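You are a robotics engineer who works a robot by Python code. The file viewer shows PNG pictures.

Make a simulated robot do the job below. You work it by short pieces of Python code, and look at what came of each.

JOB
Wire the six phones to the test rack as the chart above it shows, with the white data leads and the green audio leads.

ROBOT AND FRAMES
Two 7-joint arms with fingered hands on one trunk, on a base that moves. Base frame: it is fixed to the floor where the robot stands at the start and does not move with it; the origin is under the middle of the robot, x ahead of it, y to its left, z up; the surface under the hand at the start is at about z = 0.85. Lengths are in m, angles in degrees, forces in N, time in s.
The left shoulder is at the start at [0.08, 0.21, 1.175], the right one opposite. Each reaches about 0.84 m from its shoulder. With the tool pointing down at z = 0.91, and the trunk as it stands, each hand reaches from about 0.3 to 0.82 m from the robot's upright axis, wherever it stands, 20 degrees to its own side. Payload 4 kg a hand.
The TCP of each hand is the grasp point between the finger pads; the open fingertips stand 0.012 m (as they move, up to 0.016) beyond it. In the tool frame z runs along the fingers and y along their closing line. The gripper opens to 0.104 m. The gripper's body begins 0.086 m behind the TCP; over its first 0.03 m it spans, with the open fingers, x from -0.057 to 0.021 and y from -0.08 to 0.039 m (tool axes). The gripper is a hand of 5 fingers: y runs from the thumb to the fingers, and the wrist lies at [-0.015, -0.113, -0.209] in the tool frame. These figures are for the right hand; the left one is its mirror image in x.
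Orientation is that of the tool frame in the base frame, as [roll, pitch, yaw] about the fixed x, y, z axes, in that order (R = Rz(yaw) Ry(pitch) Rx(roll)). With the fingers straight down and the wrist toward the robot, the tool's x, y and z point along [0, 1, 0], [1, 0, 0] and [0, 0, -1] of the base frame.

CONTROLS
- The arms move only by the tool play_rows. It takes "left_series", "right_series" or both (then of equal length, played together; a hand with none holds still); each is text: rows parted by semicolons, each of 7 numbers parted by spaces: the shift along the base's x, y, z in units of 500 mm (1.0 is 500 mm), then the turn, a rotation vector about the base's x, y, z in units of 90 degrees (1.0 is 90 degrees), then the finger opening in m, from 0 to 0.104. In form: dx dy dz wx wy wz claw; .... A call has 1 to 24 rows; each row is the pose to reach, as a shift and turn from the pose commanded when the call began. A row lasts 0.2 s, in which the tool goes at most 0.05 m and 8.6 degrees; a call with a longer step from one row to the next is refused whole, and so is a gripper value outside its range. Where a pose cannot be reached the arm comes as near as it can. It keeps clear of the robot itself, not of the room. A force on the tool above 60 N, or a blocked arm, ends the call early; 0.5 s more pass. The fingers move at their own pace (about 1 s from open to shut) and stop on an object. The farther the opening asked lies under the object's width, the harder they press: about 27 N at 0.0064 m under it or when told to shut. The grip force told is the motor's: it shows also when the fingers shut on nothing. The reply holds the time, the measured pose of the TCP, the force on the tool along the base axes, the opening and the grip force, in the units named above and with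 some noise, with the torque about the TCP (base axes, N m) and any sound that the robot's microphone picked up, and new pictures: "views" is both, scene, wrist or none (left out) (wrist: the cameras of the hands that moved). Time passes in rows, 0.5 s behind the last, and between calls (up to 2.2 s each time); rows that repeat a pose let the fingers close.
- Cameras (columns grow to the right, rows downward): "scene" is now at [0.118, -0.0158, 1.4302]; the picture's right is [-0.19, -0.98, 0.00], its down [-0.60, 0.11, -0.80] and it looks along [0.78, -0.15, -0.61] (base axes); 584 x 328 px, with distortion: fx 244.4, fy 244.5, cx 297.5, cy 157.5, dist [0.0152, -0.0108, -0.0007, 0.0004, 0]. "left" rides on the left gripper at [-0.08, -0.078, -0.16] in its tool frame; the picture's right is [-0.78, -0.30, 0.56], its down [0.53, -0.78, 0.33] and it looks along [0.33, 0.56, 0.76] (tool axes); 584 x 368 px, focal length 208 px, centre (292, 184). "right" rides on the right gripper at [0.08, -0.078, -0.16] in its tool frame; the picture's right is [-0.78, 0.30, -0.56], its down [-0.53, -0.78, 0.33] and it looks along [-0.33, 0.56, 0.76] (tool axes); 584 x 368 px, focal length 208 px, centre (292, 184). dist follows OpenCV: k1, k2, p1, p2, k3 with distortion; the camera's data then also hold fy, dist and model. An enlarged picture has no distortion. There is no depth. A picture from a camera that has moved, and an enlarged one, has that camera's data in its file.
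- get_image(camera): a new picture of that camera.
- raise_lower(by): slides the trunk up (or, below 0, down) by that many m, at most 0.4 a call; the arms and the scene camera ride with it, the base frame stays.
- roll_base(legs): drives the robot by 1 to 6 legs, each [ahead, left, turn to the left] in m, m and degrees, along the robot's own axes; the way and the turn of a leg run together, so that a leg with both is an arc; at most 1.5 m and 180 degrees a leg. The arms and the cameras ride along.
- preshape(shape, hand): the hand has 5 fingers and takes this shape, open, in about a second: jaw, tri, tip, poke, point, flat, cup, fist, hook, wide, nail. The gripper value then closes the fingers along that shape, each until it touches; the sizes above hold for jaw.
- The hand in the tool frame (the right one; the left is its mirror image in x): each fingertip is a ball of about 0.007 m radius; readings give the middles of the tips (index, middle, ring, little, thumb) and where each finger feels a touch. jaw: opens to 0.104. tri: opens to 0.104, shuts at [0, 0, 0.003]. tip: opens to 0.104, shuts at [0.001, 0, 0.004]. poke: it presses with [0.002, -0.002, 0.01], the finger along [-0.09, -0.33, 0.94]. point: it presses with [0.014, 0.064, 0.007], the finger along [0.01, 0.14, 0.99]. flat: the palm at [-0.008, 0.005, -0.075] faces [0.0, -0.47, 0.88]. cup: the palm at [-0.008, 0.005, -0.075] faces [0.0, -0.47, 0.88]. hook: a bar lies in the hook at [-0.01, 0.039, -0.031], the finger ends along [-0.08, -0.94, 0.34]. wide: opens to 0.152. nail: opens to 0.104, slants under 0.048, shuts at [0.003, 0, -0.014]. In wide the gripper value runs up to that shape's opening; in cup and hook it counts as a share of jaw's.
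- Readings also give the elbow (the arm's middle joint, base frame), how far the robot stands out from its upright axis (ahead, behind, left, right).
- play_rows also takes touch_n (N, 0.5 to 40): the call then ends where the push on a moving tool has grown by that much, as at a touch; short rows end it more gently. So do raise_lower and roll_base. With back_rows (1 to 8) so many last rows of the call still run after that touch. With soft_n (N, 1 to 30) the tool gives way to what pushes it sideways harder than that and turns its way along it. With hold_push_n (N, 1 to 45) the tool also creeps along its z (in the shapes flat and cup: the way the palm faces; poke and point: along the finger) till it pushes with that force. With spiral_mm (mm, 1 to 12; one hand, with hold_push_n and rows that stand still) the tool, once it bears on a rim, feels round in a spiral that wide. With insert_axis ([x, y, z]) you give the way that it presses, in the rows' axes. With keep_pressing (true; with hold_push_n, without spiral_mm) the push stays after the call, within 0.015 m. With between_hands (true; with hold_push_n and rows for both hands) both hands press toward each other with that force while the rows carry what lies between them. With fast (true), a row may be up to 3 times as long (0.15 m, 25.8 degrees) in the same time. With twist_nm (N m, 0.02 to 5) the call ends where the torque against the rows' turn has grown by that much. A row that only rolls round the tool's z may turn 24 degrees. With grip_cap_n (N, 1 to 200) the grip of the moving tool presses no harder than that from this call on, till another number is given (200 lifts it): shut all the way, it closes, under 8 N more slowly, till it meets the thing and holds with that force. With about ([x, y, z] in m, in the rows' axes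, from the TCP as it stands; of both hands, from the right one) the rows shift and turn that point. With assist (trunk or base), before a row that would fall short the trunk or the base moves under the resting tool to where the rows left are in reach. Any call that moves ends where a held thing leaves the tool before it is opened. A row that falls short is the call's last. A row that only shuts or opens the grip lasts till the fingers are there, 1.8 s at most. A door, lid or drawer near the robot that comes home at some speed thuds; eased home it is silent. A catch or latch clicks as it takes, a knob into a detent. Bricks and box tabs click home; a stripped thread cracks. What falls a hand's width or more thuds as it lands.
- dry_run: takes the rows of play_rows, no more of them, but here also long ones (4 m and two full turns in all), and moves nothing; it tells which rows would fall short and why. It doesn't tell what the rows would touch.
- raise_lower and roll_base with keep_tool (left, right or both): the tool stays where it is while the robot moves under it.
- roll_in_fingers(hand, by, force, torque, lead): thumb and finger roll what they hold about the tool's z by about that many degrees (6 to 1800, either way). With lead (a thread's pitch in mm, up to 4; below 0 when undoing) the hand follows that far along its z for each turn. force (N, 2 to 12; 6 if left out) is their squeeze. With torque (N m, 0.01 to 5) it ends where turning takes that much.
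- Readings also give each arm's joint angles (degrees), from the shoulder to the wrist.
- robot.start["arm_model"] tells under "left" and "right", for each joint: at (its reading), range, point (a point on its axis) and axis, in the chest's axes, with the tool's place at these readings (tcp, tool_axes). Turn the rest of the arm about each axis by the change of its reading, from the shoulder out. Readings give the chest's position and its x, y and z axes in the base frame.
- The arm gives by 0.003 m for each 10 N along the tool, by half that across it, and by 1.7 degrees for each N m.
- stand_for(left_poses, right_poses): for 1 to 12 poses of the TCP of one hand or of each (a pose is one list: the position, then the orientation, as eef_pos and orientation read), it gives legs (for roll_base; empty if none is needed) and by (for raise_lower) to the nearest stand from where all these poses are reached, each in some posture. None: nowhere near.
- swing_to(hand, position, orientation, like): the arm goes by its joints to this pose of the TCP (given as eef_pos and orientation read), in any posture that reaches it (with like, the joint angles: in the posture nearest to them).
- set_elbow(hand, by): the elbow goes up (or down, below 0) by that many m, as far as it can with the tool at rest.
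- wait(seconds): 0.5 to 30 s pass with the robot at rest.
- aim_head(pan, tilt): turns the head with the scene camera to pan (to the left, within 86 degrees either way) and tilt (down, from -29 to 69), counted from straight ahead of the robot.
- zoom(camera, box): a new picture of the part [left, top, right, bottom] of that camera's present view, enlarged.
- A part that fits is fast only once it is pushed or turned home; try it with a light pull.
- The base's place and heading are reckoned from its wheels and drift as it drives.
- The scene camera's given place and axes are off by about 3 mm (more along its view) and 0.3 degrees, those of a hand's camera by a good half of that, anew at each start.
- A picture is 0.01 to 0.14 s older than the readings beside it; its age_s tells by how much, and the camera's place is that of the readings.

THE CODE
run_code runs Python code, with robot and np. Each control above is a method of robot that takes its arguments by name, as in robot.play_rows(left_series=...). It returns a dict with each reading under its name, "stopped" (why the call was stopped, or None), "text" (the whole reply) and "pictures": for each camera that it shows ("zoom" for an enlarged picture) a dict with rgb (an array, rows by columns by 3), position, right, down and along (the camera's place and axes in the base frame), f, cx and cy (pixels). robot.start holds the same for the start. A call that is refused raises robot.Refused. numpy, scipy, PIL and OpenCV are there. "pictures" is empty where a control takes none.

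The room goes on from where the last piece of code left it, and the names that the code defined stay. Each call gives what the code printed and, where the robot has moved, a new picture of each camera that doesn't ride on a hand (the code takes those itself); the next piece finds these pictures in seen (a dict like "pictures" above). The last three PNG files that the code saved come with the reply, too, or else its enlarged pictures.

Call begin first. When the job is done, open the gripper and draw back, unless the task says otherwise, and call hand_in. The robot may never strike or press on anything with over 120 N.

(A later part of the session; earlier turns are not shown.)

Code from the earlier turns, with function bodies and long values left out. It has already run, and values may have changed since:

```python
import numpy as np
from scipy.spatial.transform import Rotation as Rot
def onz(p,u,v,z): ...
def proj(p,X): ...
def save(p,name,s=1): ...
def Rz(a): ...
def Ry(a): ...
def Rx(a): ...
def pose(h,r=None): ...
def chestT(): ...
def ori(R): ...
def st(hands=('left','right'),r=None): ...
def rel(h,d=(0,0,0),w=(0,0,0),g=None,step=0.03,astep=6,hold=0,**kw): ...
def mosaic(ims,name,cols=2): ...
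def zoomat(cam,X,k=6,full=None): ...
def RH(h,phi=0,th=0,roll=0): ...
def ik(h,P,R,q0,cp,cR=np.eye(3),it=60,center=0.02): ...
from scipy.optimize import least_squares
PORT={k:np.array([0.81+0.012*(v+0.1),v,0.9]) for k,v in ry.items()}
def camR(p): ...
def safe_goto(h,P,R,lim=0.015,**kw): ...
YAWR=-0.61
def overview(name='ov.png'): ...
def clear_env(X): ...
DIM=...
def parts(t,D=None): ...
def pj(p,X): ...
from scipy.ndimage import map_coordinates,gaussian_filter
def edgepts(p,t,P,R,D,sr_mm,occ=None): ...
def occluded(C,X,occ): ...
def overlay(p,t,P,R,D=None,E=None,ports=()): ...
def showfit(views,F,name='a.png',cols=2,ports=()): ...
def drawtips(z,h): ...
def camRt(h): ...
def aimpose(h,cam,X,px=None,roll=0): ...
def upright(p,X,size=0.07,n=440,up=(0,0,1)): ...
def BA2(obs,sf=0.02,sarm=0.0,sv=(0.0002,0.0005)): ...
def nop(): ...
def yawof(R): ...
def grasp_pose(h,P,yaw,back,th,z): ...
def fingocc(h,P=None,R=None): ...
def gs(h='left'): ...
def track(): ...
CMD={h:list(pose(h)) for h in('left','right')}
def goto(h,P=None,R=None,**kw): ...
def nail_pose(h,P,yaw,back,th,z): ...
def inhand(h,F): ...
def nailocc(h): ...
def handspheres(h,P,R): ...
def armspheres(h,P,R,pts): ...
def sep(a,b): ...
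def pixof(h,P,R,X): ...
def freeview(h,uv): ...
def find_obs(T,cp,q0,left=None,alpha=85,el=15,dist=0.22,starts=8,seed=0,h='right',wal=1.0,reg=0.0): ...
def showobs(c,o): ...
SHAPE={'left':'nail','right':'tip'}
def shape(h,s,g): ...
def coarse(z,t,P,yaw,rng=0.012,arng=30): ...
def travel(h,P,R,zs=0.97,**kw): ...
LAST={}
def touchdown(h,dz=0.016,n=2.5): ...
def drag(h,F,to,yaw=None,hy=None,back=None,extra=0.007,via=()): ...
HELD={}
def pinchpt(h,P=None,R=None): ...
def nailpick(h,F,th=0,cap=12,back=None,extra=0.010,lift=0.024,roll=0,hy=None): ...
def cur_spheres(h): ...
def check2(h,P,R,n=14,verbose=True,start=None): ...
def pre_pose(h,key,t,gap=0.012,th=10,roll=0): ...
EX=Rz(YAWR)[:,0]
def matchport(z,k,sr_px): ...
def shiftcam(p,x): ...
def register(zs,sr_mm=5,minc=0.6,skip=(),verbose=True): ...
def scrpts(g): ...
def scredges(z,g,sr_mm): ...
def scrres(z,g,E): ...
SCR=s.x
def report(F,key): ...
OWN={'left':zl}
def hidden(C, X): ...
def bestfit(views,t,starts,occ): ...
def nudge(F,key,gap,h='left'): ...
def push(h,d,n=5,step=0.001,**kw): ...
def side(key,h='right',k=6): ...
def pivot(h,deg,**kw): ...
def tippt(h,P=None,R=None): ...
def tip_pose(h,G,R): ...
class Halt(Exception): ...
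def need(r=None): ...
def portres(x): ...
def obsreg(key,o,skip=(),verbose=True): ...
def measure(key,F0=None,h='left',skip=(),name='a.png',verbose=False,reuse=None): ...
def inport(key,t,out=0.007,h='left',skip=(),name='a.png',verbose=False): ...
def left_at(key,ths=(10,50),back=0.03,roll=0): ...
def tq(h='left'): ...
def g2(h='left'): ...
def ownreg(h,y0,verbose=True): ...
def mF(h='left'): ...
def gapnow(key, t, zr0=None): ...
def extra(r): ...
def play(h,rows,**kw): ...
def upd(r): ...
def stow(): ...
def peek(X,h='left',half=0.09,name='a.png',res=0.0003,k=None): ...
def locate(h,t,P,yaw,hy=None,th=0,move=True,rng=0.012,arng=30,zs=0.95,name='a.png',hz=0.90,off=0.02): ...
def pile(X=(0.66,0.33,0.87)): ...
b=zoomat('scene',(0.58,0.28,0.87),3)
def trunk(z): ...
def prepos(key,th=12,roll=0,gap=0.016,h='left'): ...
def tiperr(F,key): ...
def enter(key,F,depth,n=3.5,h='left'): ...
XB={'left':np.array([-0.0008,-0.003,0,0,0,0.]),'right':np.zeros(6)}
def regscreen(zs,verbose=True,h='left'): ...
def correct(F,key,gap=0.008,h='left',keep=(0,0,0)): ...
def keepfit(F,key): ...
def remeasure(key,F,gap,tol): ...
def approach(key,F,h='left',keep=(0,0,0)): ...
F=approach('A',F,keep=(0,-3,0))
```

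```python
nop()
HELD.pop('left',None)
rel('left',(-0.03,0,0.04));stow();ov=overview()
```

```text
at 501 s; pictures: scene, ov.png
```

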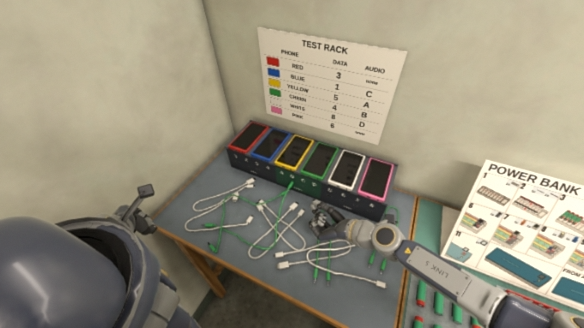

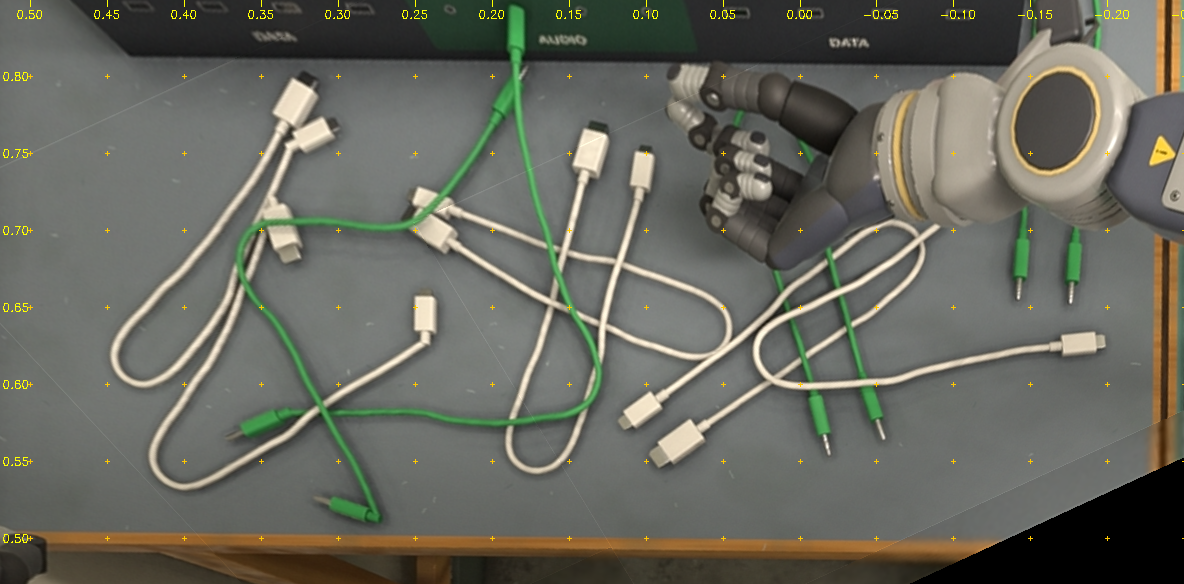

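```python
nop()
def feas(h,P,phi,zcs=(1.2,1.26,1.32,1.38,1.44),th=0,dxy=(0,0)):
    out=[];sg=1 if h=='left' else -1
    for zc in zcs:
        cp=np.r_[chestT()[0][:2]+dxy,zc];q,_,_,_=ik(h,P,RH(h,-45*sg,th),[45,30,-30,80,10,-80,30],cp)
        for a in np.linspace(-45*sg,phi,7)[1:]: q,e,m,pts=ik(h,P,RH(h,a,th),q,cp,it=25)
        sp=armspheres(h,np.array(P),RH(h,phi,th),pts);c=(clear_env(sp[0])-sp[1])[6:].min()
        out.append(f"{zc}: "+(f"m{m:.0f} c{c:.3f}" if e<0.002 else '-'))
    print(h,P,phi,' | '.join(out))
for phi in(45,60,72): feas('left',[0.518,0.288,0.845],phi)
for phi in(-120,-150,-180): feas('left',[0.55,0.23,0.845],phi)
feas('right',[0.518,0.288,0.845],72)
```

```text
left [0.518, 0.288, 0.845] 45 1.2: - | 1.26: - | 1.32: m6 c0.050 | 1.38: m16 c0.050 | 1.44: m25 c0.050
left [0.518, 0.288, 0.845] 60 1.2: m3 c0.049 | 1.26: - | 1.32: - | 1.38: m9 c0.050 | 1.44: m20 c0.050
left [0.518, 0.288, 0.845] 72 1.2: m17 c0.050 | 1.26: - | 1.32: - | 1.38: m6 c0.050 | 1.44: m17 c0.050
left [0.55, 0.23, 0.845] -120 1.2: m8 c0.050 | 1.26: m19 c0.050 | 1.32: m30 c0.050 | 1.38: m39 c0.050 | 1.44: m48 c0.050
left [0.55, 0.23, 0.845] -150 1.2: - | 1.26: m2 c0.050 | 1.32: m10 c0.050 | 1.38: m19 c0.050 | 1.44: m28 c0.050
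left [0.55, 0.23, 0.845] -180 1.2: m9 c0.050 | 1.26: - | 1.32: m0 c0.050 | 1.38: m9 c0.050 | 1.44: m19 c0.050
right [0.518, 0.288, 0.845] 72 1.2: - | 1.26: - | 1.32: - | 1.38: - | 1.44: -
at 501 s; pictures: none, as the robot has not moved
```

```python
nop()
def trunk(z,keep=None):
    dz=z-chestT()[0][2]
    if abs(dz)<0.01: return
    if dz<0:
        for h in CMD:
            if keep in(h,'both'): continue
            sp=cur_spheres(h);c=(clear_env(sp[0]+[0,0,dz])-sp[1]).min()
            if c<0.015: raise Halt(f'{h} too low for trunk move {c}')
    r=upd(robot.raise_lower(by=float(dz),**({'keep_tool':keep} if keep else {})));extra(r)
    for h in CMD: CMD[h]=list(pose(h))
trunk(1.44,'left')
safe_goto('left',[0.53,0.30,0.95],RH('left',20,5))
F=locate('left','J',[0.522,0.302],72,hy=66);st(['left'])
```

```text
fit J: P [0.5217 0.3057 0.854 ] rpy [ 9.  -1.2 71.4] n [97] med 0.03 in 0.96 sd [0.28 0.12 0.44] [2.  4.5 1.1] 
t=508.7 stopped=None
 left: P [0.5089 0.2712 0.9017] rpy [ 179.9    0.  -114.4] F [-0.3 -0.9 -0.2] w 0.0001 g 8.2 q [15.5, 8.9, 5.6, 71.6, -27.4, -106.5, 133.1] elb [0.326 0.104 1.139]
at 509 s; pictures: scene, a.png
```

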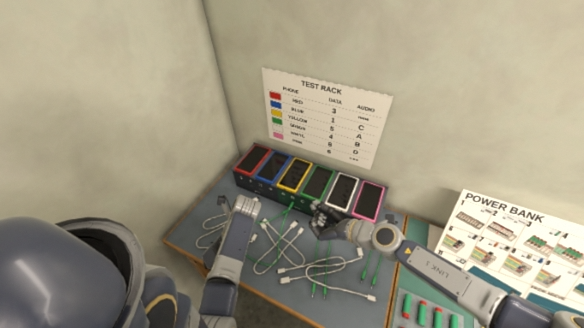

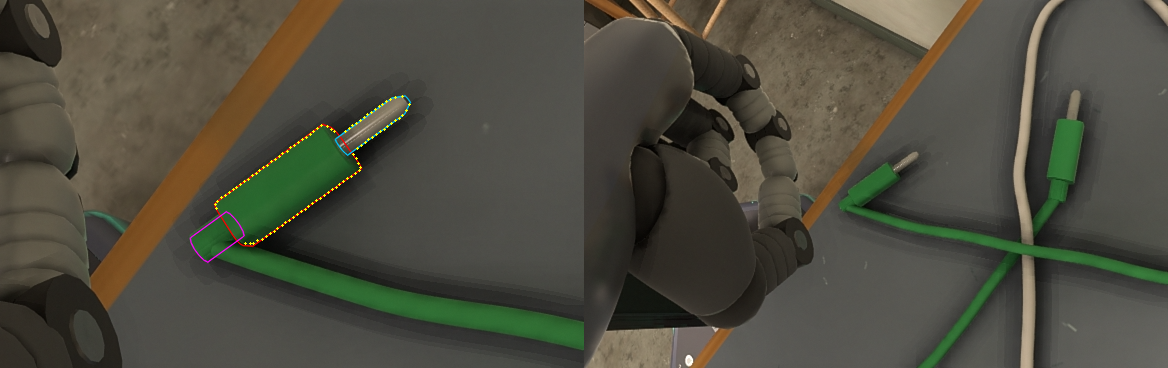

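```python
nop()
def sweep(h,path,hy,th=0,zmax=0.8655,zs=0.93):
    if SHAPE[h]!='tip' and CMD[h][0][2]<0.895: rel(h,(0,0,0.9-CMD[h][0][2]))
    shape(h,'tip',0.001)
    R=RH(h,hy,th);travel(h,np.r_[path[0],0.89],R,zs=zs);goto(h,np.r_[path[0],0.869],R,step=0.012)
    z=touchdown(h);print('touch z',z)
    if z>zmax: print('too high');rel(h,(0,0,0.03));return False
    zc=CMD[h][0][2]+0.0002
    for p in path[1:]:
        goto(h,np.r_[p,zc],step=0.008)
    gs(h);d=np.array(path[-1])-path[-2];d=d/np.linalg.norm(d)
    rel(h,np.r_[-d*0.004,0.002]);rel(h,(0,0,0.04),step=0.02);return True
sweep('left',[(0.547,0.318),(0.547,0.245)],0)
safe_goto('left',[0.50,0.29,0.92],RH('left',10,0))
peek([0.55,0.29],half=0.07);
```

```text
touch z 0.8625
 P [0.5459 0.2452 0.8623] F [0.7 0.  0.2] w 0.0 g 7.9 I [-0.0027, 0.0025, 0.0041] T [0.0009, -0.0071, 0.0034] touch [None, None, None, None, None]
at 526 s; pictures: scene, a.png
```

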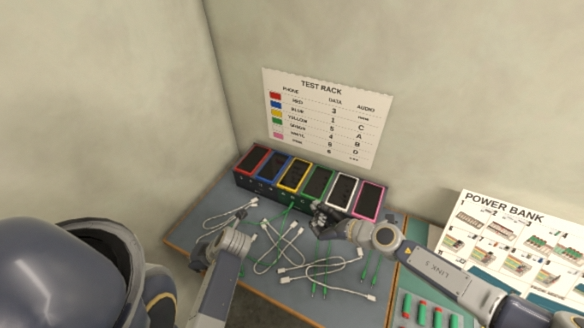

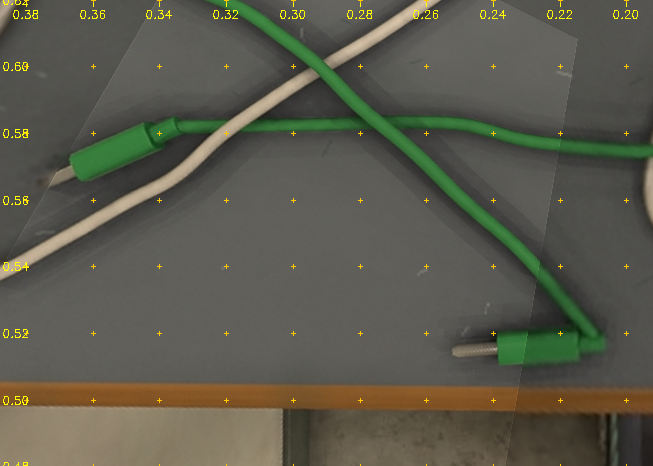

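```python
nop()
shape('left','tip',0.016)
F=locate('left','J',[0.5155,0.238],90,hy=-85,name=None);l0=LAST['loc']
drag('left',F,[0.532,0.222],F['yaw']+130,hy=F['yaw']-180,back=0.006,extra=0.006,via=[(0.525,0.235)])
F=locate('left','J',[0.532,0.222],-140,hy=-130,rng=0.015,arng=45);mosaic(l0+LAST['loc'],'a.png')
```

```text
fit J: P [0.5176 0.2364 0.854 ] rpy [-3.5 -0.8 94.4] n [103] med 0.02 in 0.95 sd [0.22 0.14 0.41] [1.3 2.5 0.8] 
touch z 0.8627
 P [0.5171 0.2299 0.8631] F [ 0.2 -0.3  0.8] w 0.0098 g 2.9 I [-0.0004, 0.0091, 0.0026] T [-0.0003, -0.0106, 0.0019] touch [[-0.0009, 0.0024, 0.0056], None, None, None, [-0.0002, -0.0041, 0.0048]]
 P [0.5378 0.2258 0.864 ] F [0.3 0.7 0.2] w 0.0069 g 0.4 I [-0.0011, 0.0095, 0.0045] T [0.0002, -0.0119, 0.0026] touch [[0.001, 0.0039, 0.0055], None, None, None, [-0.0015, -0.0051, 0.0066]]
fit J: P [0.5461 0.2018 0.854 ] rpy [   0.1   -0.1 -114.4] n [36] med 0.01 in 0.92 sd [0.38 0.27 0.4 ] [4.8 4.7 2.6]
at 554 s; pictures: scene, a.png
```

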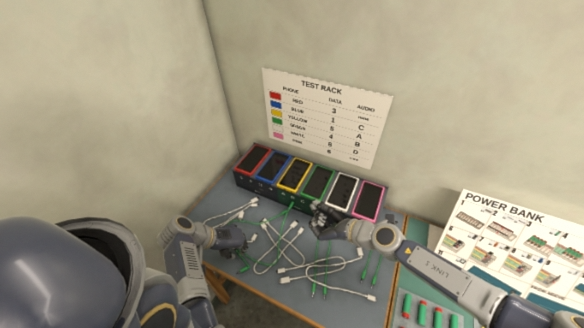

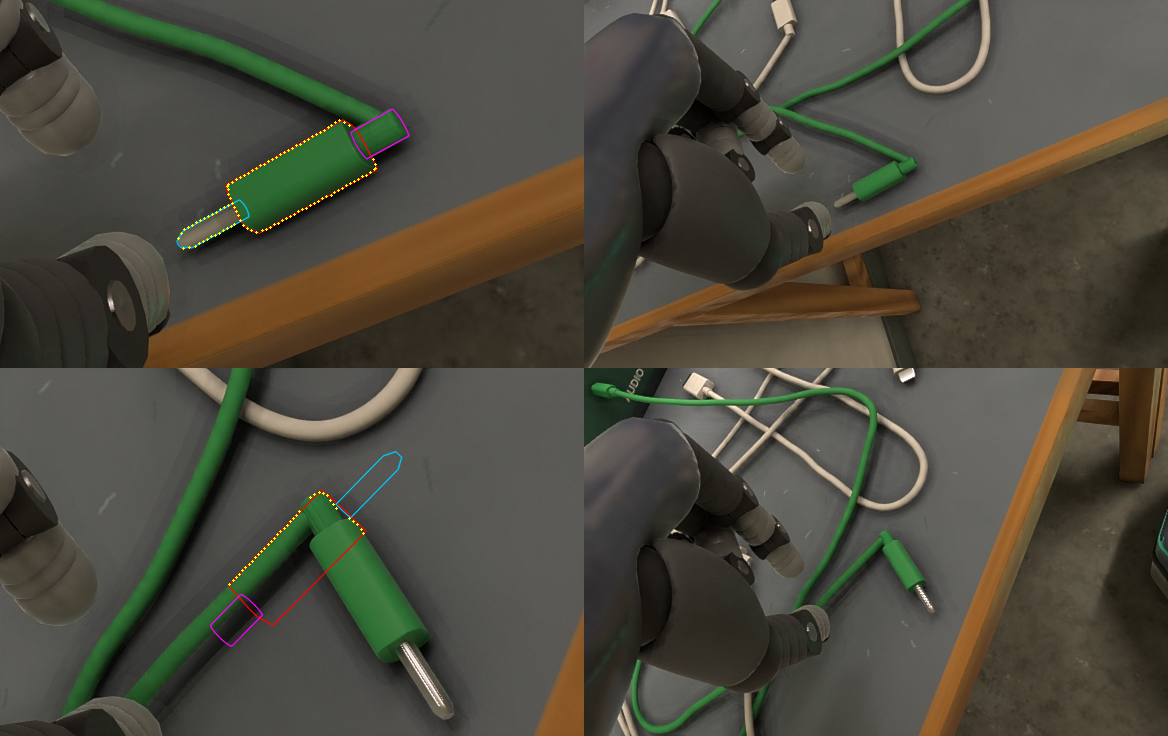

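```python
nop()
feas('left',[0.535,0.21,0.845],-220,zcs=(1.44,))
safe_goto('left',[0.55,0.20,0.93],RH('left',-175,0))
F=locate('left','J',[0.522,0.222],140,hy=-215,rng=0.015,arng=30);st(['left'])
```

```text
left [0.535, 0.21, 0.845] -220 1.44: -
fit J: P [0.5229 0.2224 0.854 ] rpy [  5.6  -1.3 144.2] n [98] med 0.01 in 0.99 sd [0.27 0.13 0.44] [1.5 3.  0.8] 
t=559.2 stopped=None
 left: P [0.5474 0.2034 0.8995] rpy [179.6   0.  -34.8] F [0.5 0.7 0.2] w 0.015 g 0.0 q [60.1, 24.2, -48.7, 59.5, 40.8, -106.8, -142.6] elb [0.337 0.201 1.159]
at 559 s; pictures: scene, a.png
```

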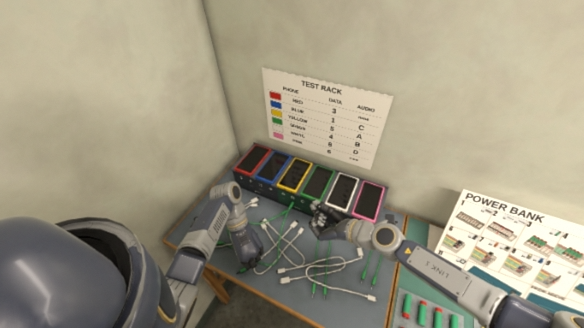

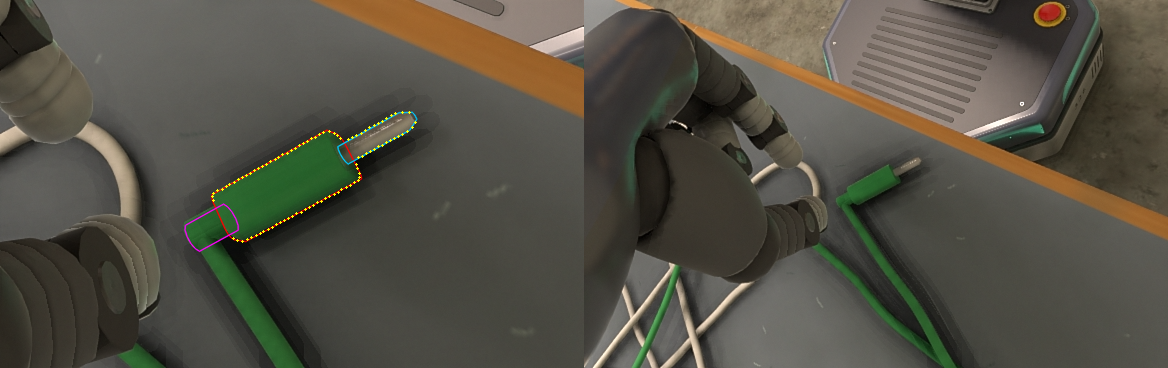

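```python
nop()
ok=nailpick('left',F,th=0,cap=8,back=0.0155);a=LAST['pk'][0]
if ok:
    safe_goto('left',[0.56,0.22,0.98],RH('left',-170,5),step=0.03);need()
    safe_goto('left',[0.60,0.24,1.10],RH('left',-95,25),step=0.03);need()
    safe_goto('left',[0.60,0.26,1.24],RH('left',-60,60),step=0.025);need();gs()
    safe_goto('left',[0.575,0.27,1.335],RH('left',-55,75),step=0.015);need();gs()
mosaic([a,zoomat('scene',(0.62,0.26,0.9),3)],'a.png')
```

```text
P [0.5377 0.2109 0.8437] F [-0.3  0.9  1.4] w 0.0195 g 0.1 I [-0.0029, 0.0157, -0.0136] T [-0.0027, -0.018, -0.0157] touch [[-0.006, 0.012, -0.007], None, None, None, None]
 P [0.5374 0.2114 0.8442] F [-0.3 -0.1  3. ] w 0.006 g 5.4 I [-0.005, 0.0083, -0.0148] T [-0.0034, -0.0123, -0.0164] touch [[-0.0038, 0.0068, -0.0097], None, None, None, [-0.0036, -0.0058, -0.0149]]
 P [0.5383 0.2113 0.8659] F [-0.1 -0.1 -1.1] w 0.0057 g 5.1 I [-0.0041, 0.0079, -0.0145] T [-0.0034, -0.0123, -0.0164] touch [[-0.0033, 0.0036, -0.0132], None, None, None, [-0.0033, -0.0061, -0.014]]
 P [0.5384 0.2114 0.8658] F [ 0.1 -0.2 -0.2] w 0.0033 g 7.5 I [-0.004, 0.0071, -0.0133] T [-0.0034, -0.0109, -0.0149] touch [[-0.0031, 0.0029, -0.0115], None, None, None, [-0.0045, -0.0054, -0.013]]
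 P [0.6001 0.2606 1.2368] F [0.4 0.4 0.1] w 0.0027 g 7.8 I [-0.006, 0.0068, -0.0146] T [-0.004, -0.0124, -0.0152] touch [[-0.003, 0.0024, -0.0113], None, None, None, [-0.0046, -0.0068, -0.0113]]
 P [0.5745 0.2713 1.3325] F [-0.3  0.1  0.1] w 0.0027 g 8.0 I [-0.004, 0.0065, -0.0139] T [-0.004, -0.0124, -0.0152] touch [[-0.0033, 0.002, -0.0108], None, None, None, [-0.0033, -0.0058, -0.0122]]
at 582 s; pictures: scene, a.png
```

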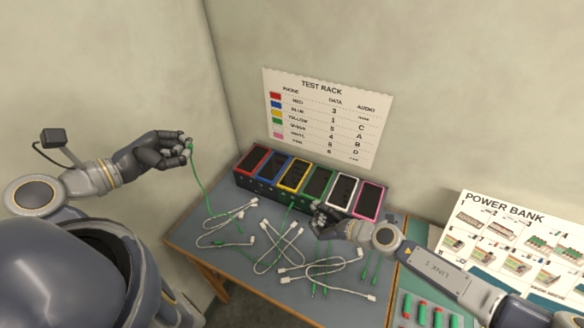

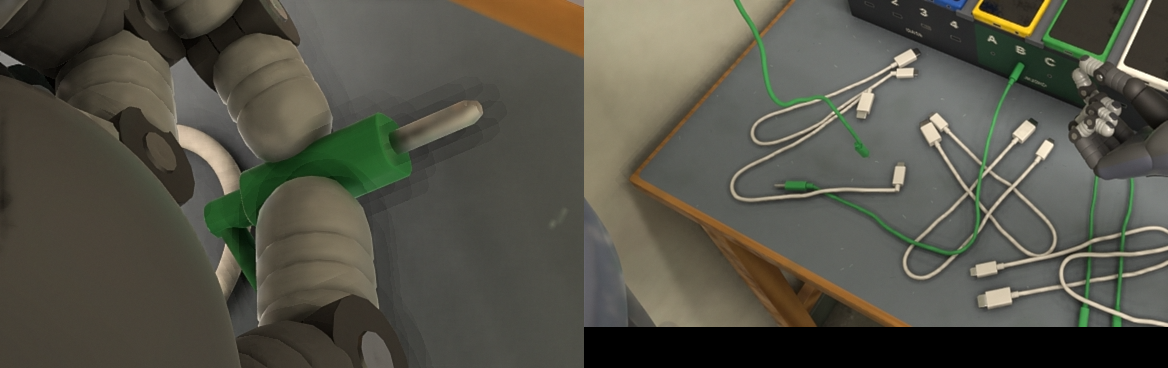

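```python
nop()
z=zoomat('scene',(0.62,0.26,0.9),3);Xh=onz(z,278,150,0.905);print(Xh)
d=np.array([0.555,0.255])-Xh[:2];P=CMD['left'][0].copy();P[:2]+=d;print(P)
safe_goto('left',P,RH('left',-60,70),step=0.012);need()
safe_goto('left',P-[0,0,0.045],RH('left',-60,65),step=0.012);need();a=zoomat('scene',(0.58,0.24,0.87),3.5)
safe_goto('left',[0.62,0.17,1.19],RH('left',-50,45),step=0.015);need();b=zoomat('scene',(0.58,0.24,0.87),3.5)
mosaic([a,b],'a.png');gs()
```

```text
[0.626  0.2812 0.905 ]
[0.504  0.2438 1.335 ]
REFUSED by check [np.float64(0.008616349426958318), np.float64(0.0), array([0.282, 0.134, 0.144, 0.209])]
Traceback (most recent call last):
  File "code113", line 6, in <module>
    safe_goto('left',P-[0,0,0.045],RH('left',-60,65),step=0.012);need();a=zoomat('scene',(0.58,0.24,0.87),3.5)
    ~~~~~~~~~^^^^^^^^^^^^^^^^^^^^^^^^^^^^^^^^^^^^^^^^^^^^^^^^^^^
  File "code17", line 6, in safe_goto
    if w[0]>0.002 or w[2].min()<lim: print('REFUSED by check',w);raise RuntimeError('check')
                                                                 ^^^^^^^^^^^^^^^^^^^^^^^^^^^
RuntimeError: check
at 586 s; pictures: scene
```

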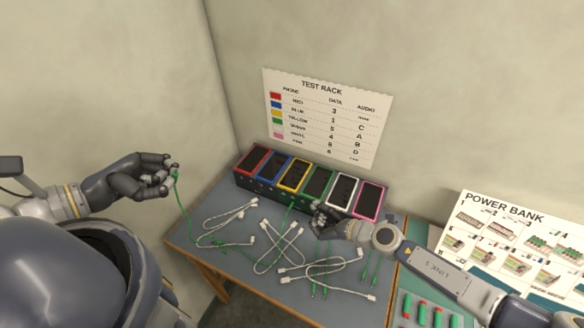

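```python
nop()
safe_goto('left',[0.53,0.26,1.29],RH('left',-65,65),step=0.012);need();a=zoomat('scene',(0.58,0.24,0.87),3.5)
safe_goto('left',[0.62,0.18,1.19],RH('left',-50,45),step=0.015);need();b=zoomat('scene',(0.58,0.24,0.87),3.5)
mosaic([a,b],'a.png');gs()
```

```text
P [0.6203 0.1809 1.1869] F [ 0.2  0.4 -0.7] w 0.0026 g 8.3 I [-0.0037, 0.0066, -0.0126] T [-0.0026, -0.0105, -0.0148] touch [[-0.0018, 0.0019, -0.0099], None, None, None, [-0.0018, -0.0064, -0.0117]]
at 593 s; pictures: scene, a.png
```

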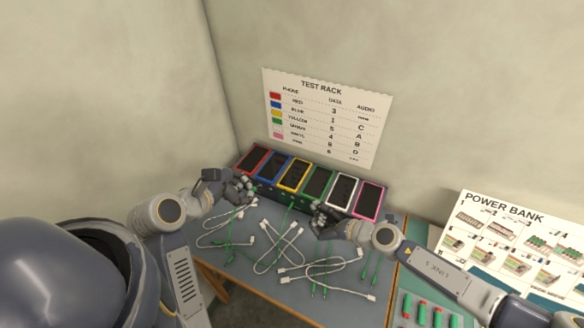

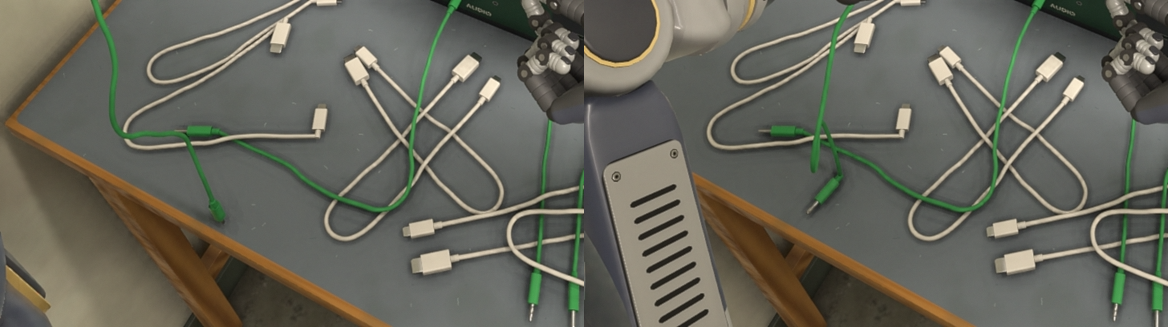

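```python
nop()
safe_goto('left',[0.72,0.20,1.08],RH('left',-25,25),step=0.02);need()
trunk(1.33,'left');st(['right'])
safe_goto('left',[0.74,0.209,0.97],RH('left',-5,10),step=0.02);need()
prepos('A',9,-10,gap=0.018);gs()
F=measure('A',verbose=True)
```

```text
t=597.9 stopped=None
 right: P [0.7236 0.0557 0.959 ] rpy [-82.9  19.5 -23.9] F [-0.8  0.1 -0.6] w 0.0039 g 0.0 q [16.8, 52.4, -100.7, 67.4, -59.2, 15.8, -48.6] elb [ 0.52 -0.41  1.15]
 P [0.7624 0.2067 0.8867] F [ 0.7 -0.2 -0.5] w 0.0026 g 7.4 I [-0.0045, 0.0076, -0.0138] T [-0.0026, -0.0105, -0.0148] touch [[-0.0027, 0.0022, -0.01], None, None, None, [-0.0031, -0.0064, -0.011]]
reg [ 0.7 -0.9 -0.7 -1.9  2.3  0.9] A:0.15 C:0.11 A:0.05 C:0.06 D:0.07 5:0.04 greenJ:0.05 whiteC:0.04 whiteJ:0.09
regscreen [-0.6 -3.4 -1.5  1.9 -0.1 -1.3] [17, 19, 41, 61] [137, 137, 137]
  fit reuse False n [49, 59] [88, 86, 78, 72] in 0.81 sd [1.8 0.7 0.9] pinch [-15.7  -0.1  -2.2]  tip-port mm [-19.5   -3.58  -0.85] rpy [-12.8   0.4   1.6]
at 602 s; pictures: scene, a.png
```

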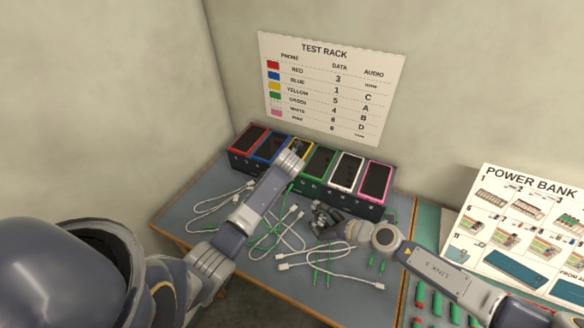

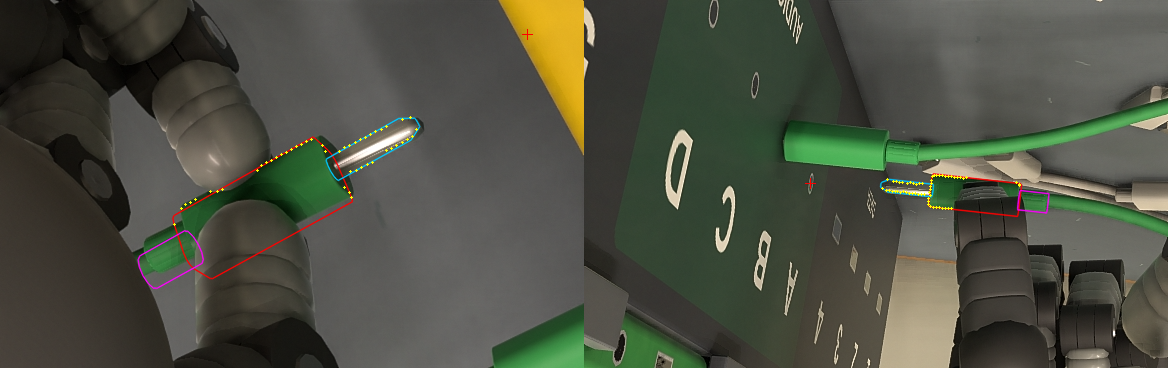

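```python
nop()
def fitplug(views,t,P,R,free=(),sched=(3,2,1.2,0.7,0.5),prior=(0.01,0.01,0.01,20,20,20),occ=None,verbose=True,slide=1e-6):
    D=dict(DIM[t]);P=np.array(P,float);P00,R00=P.copy(),R.copy();pr=np.r_[prior[:3],np.radians(prior[3:])];sl=0.0
    pa=parts(t,D);V=np.r_[pa[0],pa[1]];n0=len(pa[0])
    for sr in sched:
        E=[edgepts(p,t,P+EX*sl*(i==0),R,D,sr,occ) for i,p in enumerate(views)];pk=[]
        for i,(p,Ei) in enumerate(zip(views,E)):
            if not Ei: continue
            k,a,b,s=[np.array([e[j] for e in Ei]) for j in range(4)]
            pk.append((p,i,V[a+k*n0]*(1-s[:,None])+V[b+k*n0]*s[:,None],np.array([e[4] for e in Ei]),np.array([e[5] for e in Ei]),np.array([e[7]/e[6] for e in Ei])))
        un=lambda x:(P+R@x[:3],R@Rot.from_rotvec(x[3:6]).as_matrix())
        def res(x):
            P2,R2=un(x);o=[((pj(p,P2+X@R2.T+EX*(sl+x[6])*(i==0))-u)*n).sum(1)*w/0.15 for p,i,X,n,u,w in pk]
            o.append(np.r_[R00.T@(P2-P00),Rot.from_matrix(R00.T@R2).as_rotvec()]/pr);o.append([(sl+x[6])/slide])
            return np.concatenate(o)
        s=least_squares(res,np.zeros(7),loss='cauchy',f_scale=max(1.0,sr*1.3),x_scale=np.r_[[.001]*3,[.03]*3,min(slide,0.001)],max_nfev=30)
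        P,R=un(s.x);sl+=s.x[6]
    r=np.abs(s.fun[:-7])*0.15;sd=np.sqrt(np.abs(np.diag(np.linalg.pinv(s.jac[:,:6].T@s.jac[:,:6]))))*2
    if verbose: print(f"fit {t}: P {P} rpy {Rot.from_matrix(R).as_euler('xyz',degrees=True).round(1)} n {[len(e) for e in E]} in {np.mean(r<0.25):.2f}")
    return dict(P=P,R=R,D=D,E=E,t=t,sd=sd,inl=float(np.mean(r<0.25)) if len(r) else 0,nin=int(np.sum(r<0.25)),sl=sl,score=float(np.sum(np.exp(-(r/0.2)**2))))
def bestfit(views,t,starts,occ):
    Fs=[fitplug(views,t,P,R,prior=(.004,.004,.004,15,10,8),occ=occ,verbose=False,sched=(2.5,1.5,0.9,0.5),slide=0.001) for P,R in starts]
    Fs.sort(key=lambda F:-F['score']);F=Fs[0]
    views[0]=shiftcam(views[0],np.r_[-EX*F['sl'],0,0,0])
    return F,[int(F['score']) for F in Fs]
def measure(key,F0=None,h='left',skip=(),name='a.png',verbose=False,reuse=None):
    t=HELD[h]['t'];o='right' if h=='left' else 'left'
    zr=obsreg(key,o,skip,verbose);fl,xl=ownreg(h,PORT[key][1],verbose)
    G=pinchpt(h);zl=shiftcam(zoomat(h,G+EX*0.008,6,fl),xl);LAST['live']=zl
    if reuse is None: reuse=F0 is not None and hidden(zl['position'],G+EX*(HELD[h]['back']+DIM[t]['ls']*0.5))
    if reuse: zl=dict(OWN[h],**{k:zl[k] for k in('position','right','down','along')})
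    else: OWN[h]=zl
    Rc=camR(zl);Pm,Rm=pose(h);Rf=camR(fl);dR=Rc@Rf.T
    occ=[(zl['position']+dR@(c-fl['position']),r) for c,r in nailocc(h)];G=zl['position']+dR@(pinchpt(h,Pm,Rm)-fl['position'])
    Rh=CMD[h][1]@RH(h,0,0).T;ax=Rc[:,2]
    if F0 is None: starts=[(G+Rh@Ry(p)@[HELD[h]['back'],-0.001,0]+ax*d,Rh@Ry(p)@Rx(r)) for p in(4,14) for r in(0,14) for d in(-0.001,0.002)]
    else: starts=[(zl['position']+Rc@F0['cP']+ax*d,Rc@F0['cR']) for d in(0,-0.002,0.002)]
    vs=[zl,zr];F,ns=bestfit(vs,t,starts,occ)
    F['cP']=Rc.T@(F['P']-vs[0]['position']);F['cR']=Rc.T@F['R'];F['views']=vs;F['G']=G
    print(f"  fit re {int(reuse)} n {[len(e) for e in F['E']]} {ns[:3]} in {F['inl']:.2f} sl {F['sl']*1000:.1f} sdr {np.degrees(F['sd'][3]):.1f} pinch {(F['R'].T@(G-F['P'])*1000).round(1)}",end='')
    report(F,key)
    if name: showfit(vs,F,name,ports=[key])
    return F
F=measure('A',name='b.png')
F=approach('A',F);enter('A',F,0.007,n=3.5)
mosaic(LAST['fit']+[side('A')],'a.png')
```

```text
fit re 0 n [48, 62] [71, 65, 63] in 0.76 sl -0.6 sdr 1.8 pinch [-15.8  -0.2  -2.2]  tip-port mm [-19.43  -3.82  -0.74] rpy [-12.6   0.1   1. ]
  fit re 1 n [47, 71] [78, 76, 75] in 0.81 sl 0.6 sdr 1.9 pinch [-15.4   2.2   0. ]  tip-port mm [-5.63  2.24  0.04] rpy [-16.9   0.    4.6]
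  fit re 1 n [57, 60] [71, 67, 64] in 0.79 sl -0.2 sdr 2.0 pinch [-16.1   0.2  -3.1]  tip-port mm [-2.04 -2.49  0.47] rpy [ 0.2  1.1 -1. ]
Traceback (most recent call last):
  File "code116", line 46, in <module>
    F=approach('A',F);enter('A',F,0.007,n=3.5)
  File "code105", line 22, in approach
    nudge(F,key,0.0025);need();F=remeasure(key,F,0.0025,0.002);e=tiperr(F,key)
                                 ~~~~~~~~~^^^^^^^^^^^^^^^^^^^^
  File "code105", line 13, in remeasure
    if np.abs(e).max()>tol or F['inl']<0.6: mosaic(LAST['fit'],'a.png');raise Halt('implausible %s'%e)
                                                                        ^^^^^^^^^^^^^^^^^^^^^^^^^^^^^^
Halt: implausible [ 0.0005 -0.0025  0.0005]
at 604 s; pictures: scene, b.png, a.png
```

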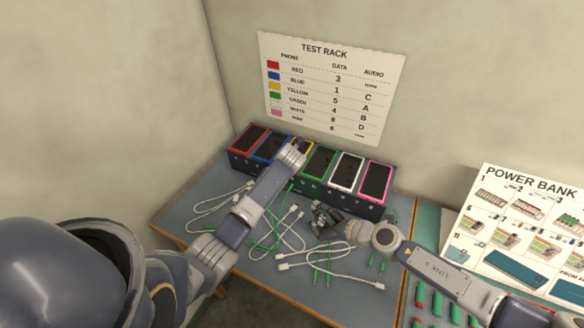

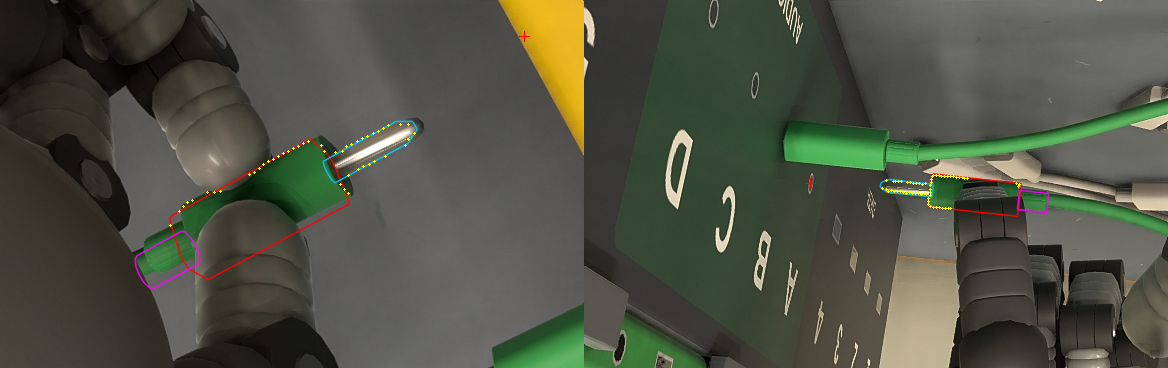

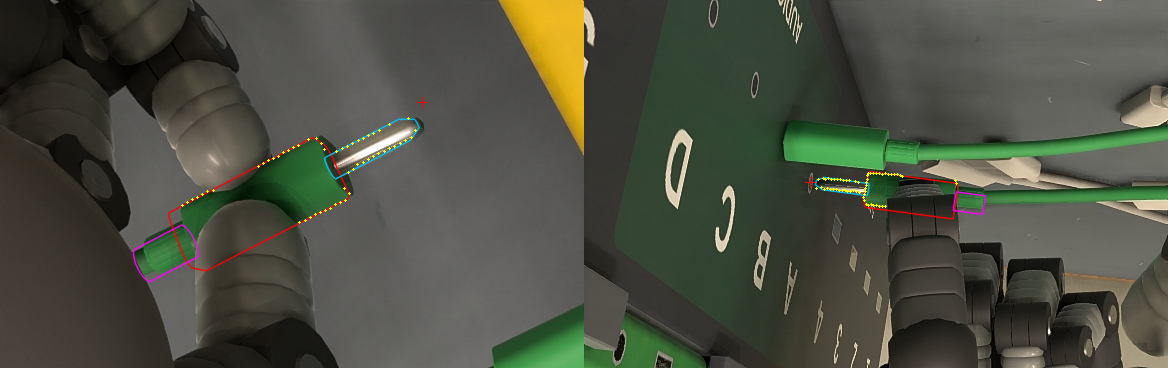

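```python
nop()
def chan(p,t):
    key='_c2'+('J' if t=='J' else 'W')
    if key not in p:
        a=p['rgb'].astype(np.float32);g=a.mean(2)
        if t=='J':
            b=gaussian_filter((a[...,1]-(a[...,0]+a[...,2])/2)/(a[...,1]+8),0.6);b=np.clip((b-0.08)/0.30,0,1)*120
        else: b=g
        p[key]=(gaussian_filter(b,0.7),gaussian_filter(g,0.8))
    return p[key]
_edgepts=edgepts
def edgepts(p,t,P,R,D,sr_mm,occ=None):
    E=_edgepts(p,t,P,R,D,sr_mm,occ)
    return [e for e in E if e[0]==0] if t=='J' else E
F=LAST['F']
F1=measure('A',F,name='b.png');
save(np.hstack([chan(v,'J')[0]*2 for v in F1['views']]).astype(np.uint8),'a.png')
```

```text
fit re 1 n [37, 29] [58, 56, 50] in 0.95 sl 0.3 sdr 2.4 pinch [-16.5  -0.3  -2.7]  tip-port mm [-1.88 -3.25  1.94] rpy [ 4.5 -2.5 -2.9]
at 604 s; pictures: b.png, a.png
```

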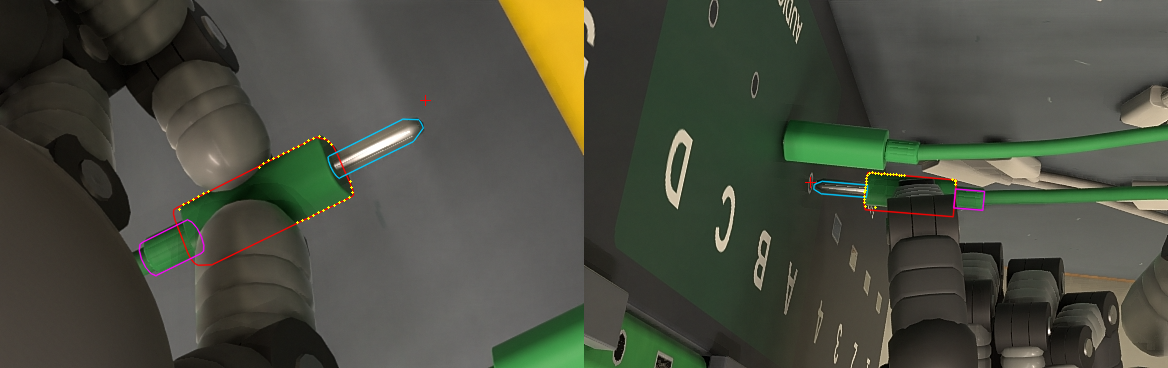

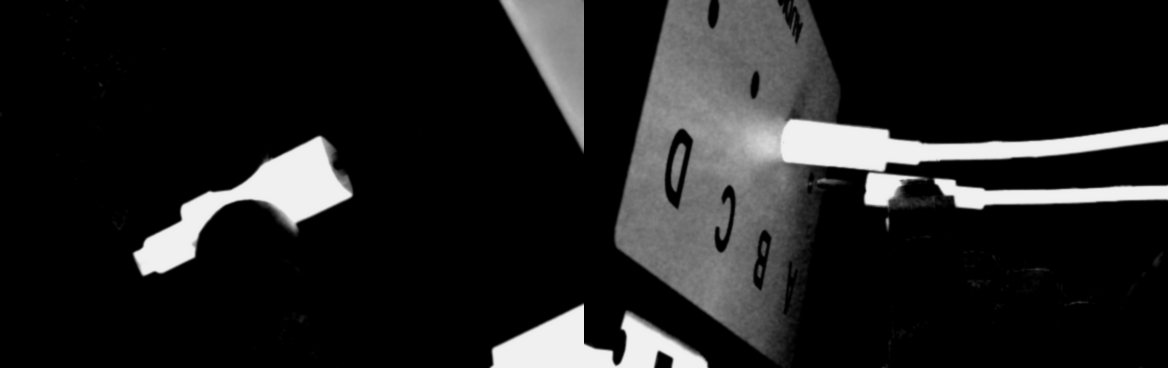

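```python
nop()
_parts=parts
def parts(t,D=None):
    D=D or DIM[t];p=_parts(t,D)
    if t=='J': p[1]=np.r_[p[1],[[0,0,0],[D['ls'],0,0]]]
    return p
def edgepts(p,t,P,R,D,sr_mm,occ=None):
    E=_edgepts(p,t,P,R,D,sr_mm,occ)
    if t!='J': return E
    E=[e for e in E if e[0]==0]
    if D['ls']<0.01: return E
    n1=len(parts(t,D)[1]);a,b=proj(p,P),proj(p,P+R[:,0]*D['ls']);ppm=p['f']/((P-p['position'])@p['along'])/1000
    d=(b-a)/np.linalg.norm(b-a);n=np.array([-d[1],d[0]]);w=2.6+min(sr_mm,1.5);ss=np.arange(-w*ppm,w*ppm,0.5)
    if '_rgbf' not in p: p['_rgbf']=gaussian_filter(p['rgb'].astype(np.float32),(0.7,0.7,0))
    for s in np.arange(0.22,0.84,0.05):
        if occ is not None and occluded(p['position'],(P+R[:,0]*D['ls']*s)[None],occ)[0]: continue
        pts=a+s*(b-a)+ss[:,None]*n;v=np.stack([map_coordinates(p['_rgbf'][...,c],[pts[:,1],pts[:,0]],order=1,mode='nearest') for c in range(3)],1)
        gr=np.linalg.norm(np.gradient(v,axis=0),axis=1)*2;k=int(round(3.5*ppm*2));cg=np.minimum(gr,12)
        best=(0,0)
        for kk in(k-2,k-1,k,k+1,k+2):
            sc=np.minimum(cg[:-kk],cg[kk:])+0.15*(cg[:-kk]+cg[kk:]);j=sc.argmax()
            if sc[j]>best[0]: best=(sc[j],(ss[j]+ss[j+kk])/2)
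        if best[0]>4: E.append((1,n1-2,n1-1,s,n,a+s*(b-a)+best[1]*n,ppm,0.7))
    return E
rel('left',-EX*0.014+[0,0.002,0],step=0.007,hold=1);need()
F=measure('A',name='a.png');gs()
```

```text
fit re 0 n [47, 43] [65, 63, 63] in 0.83 sl -0.7 sdr 1.9 pinch [-16.9  -1.   -2.4]  tip-port mm [-16.11  -0.47   0.81] rpy [-5.8 -0.3 -1.3]
 P [0.7664 0.2104 0.8869] F [ 0.2  0.8 -0.2] w 0.0026 g 7.6 I [-0.0045, 0.0076, -0.0138] T [-0.0026, -0.0105, -0.0148] touch [[-0.0015, 0.0024, -0.0099], None, None, None, [-0.002, -0.0059, -0.0108]]
at 605 s; pictures: scene, a.png
```

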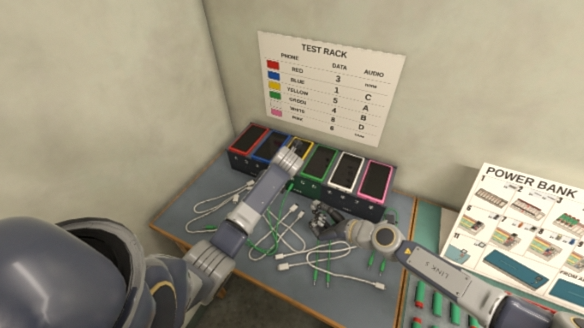

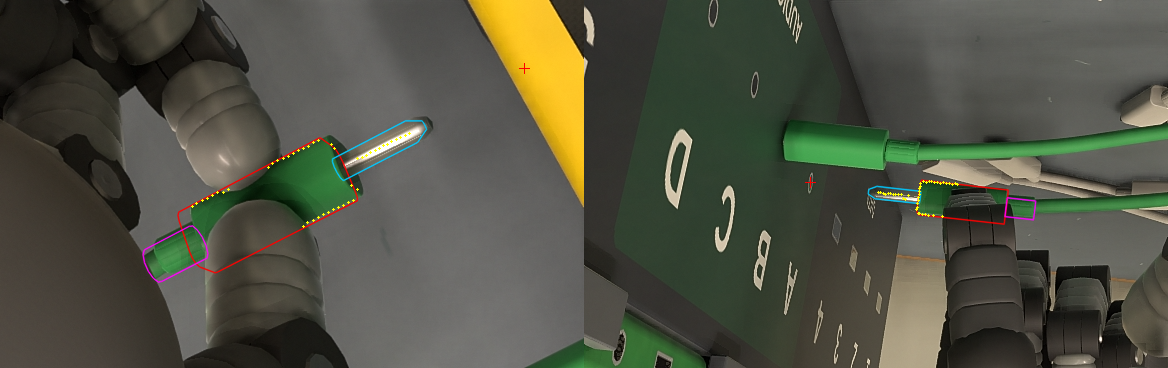

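```python
nop()
def chan(p,t):
    key='_c3'+('J' if t=='J' else 'W')
    if key not in p:
        a=p['rgb'].astype(np.float32);g=a.mean(2)
        if t=='J':
            b=gaussian_filter((a[...,1]-(a[...,0]+a[...,2])/2)/(a[...,1]+8),0.6)
            b=(0.65*np.clip((b-0.06)/0.14,0,1)+0.35*np.clip((b-0.2)/0.2,0,1))*120 if p['along'][2]<-0.5 else np.clip((b-0.08)/0.30,0,1)*120
        else: b=g
        p[key]=(gaussian_filter(b,0.7),gaussian_filter(g,0.8))
    return p[key]
F=measure('A',F,name=None,reuse=False)
F=approach('A',F);enter('A',F,0.007,n=3.5)
mosaic(LAST['fit']+[side('A')],'a.png')
```

```text
fit re 0 n [54, 46] [71, 66, 66] in 0.81 sl 0.5 sdr 2.3 pinch [-16.8  -1.3  -2.7]  tip-port mm [-16.09  -0.56   0.9 ] rpy [ 0.7  0.3 -1.5]
  fit re 1 n [51, 48] [71, 71, 71] in 0.83 sl 0.3 sdr 2.4 pinch [-15.1  -1.8  -1.5]  tip-port mm [-4.52  0.23 -0.16] rpy [ 0.4 -0.8 -0.3]
  fit re 1 n [53, 50] [74, 73, 71] in 0.83 sl 0.5 sdr 2.1 pinch [-16.3  -1.2  -1.3]  tip-port mm [-2.7   0.07  0.1 ] rpy [ 1.  -0.1 -0.1]
push stopped in row 10 (left hand): the force on the tool changed [] P [0.7882 0.2106 0.8863] F [-2.4 -0.2  0.3] w 0.0026 g 7.6 I [-0.0045, 0.0076, -0.0138] T [-0.0017, -0.0109, -0.0152] touch [[-0.002, 0.0011, -0.01], None, None, None, [-0.0003, -0.0055, -0.0107]]
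at 610 s; pictures: scene, a.png
```

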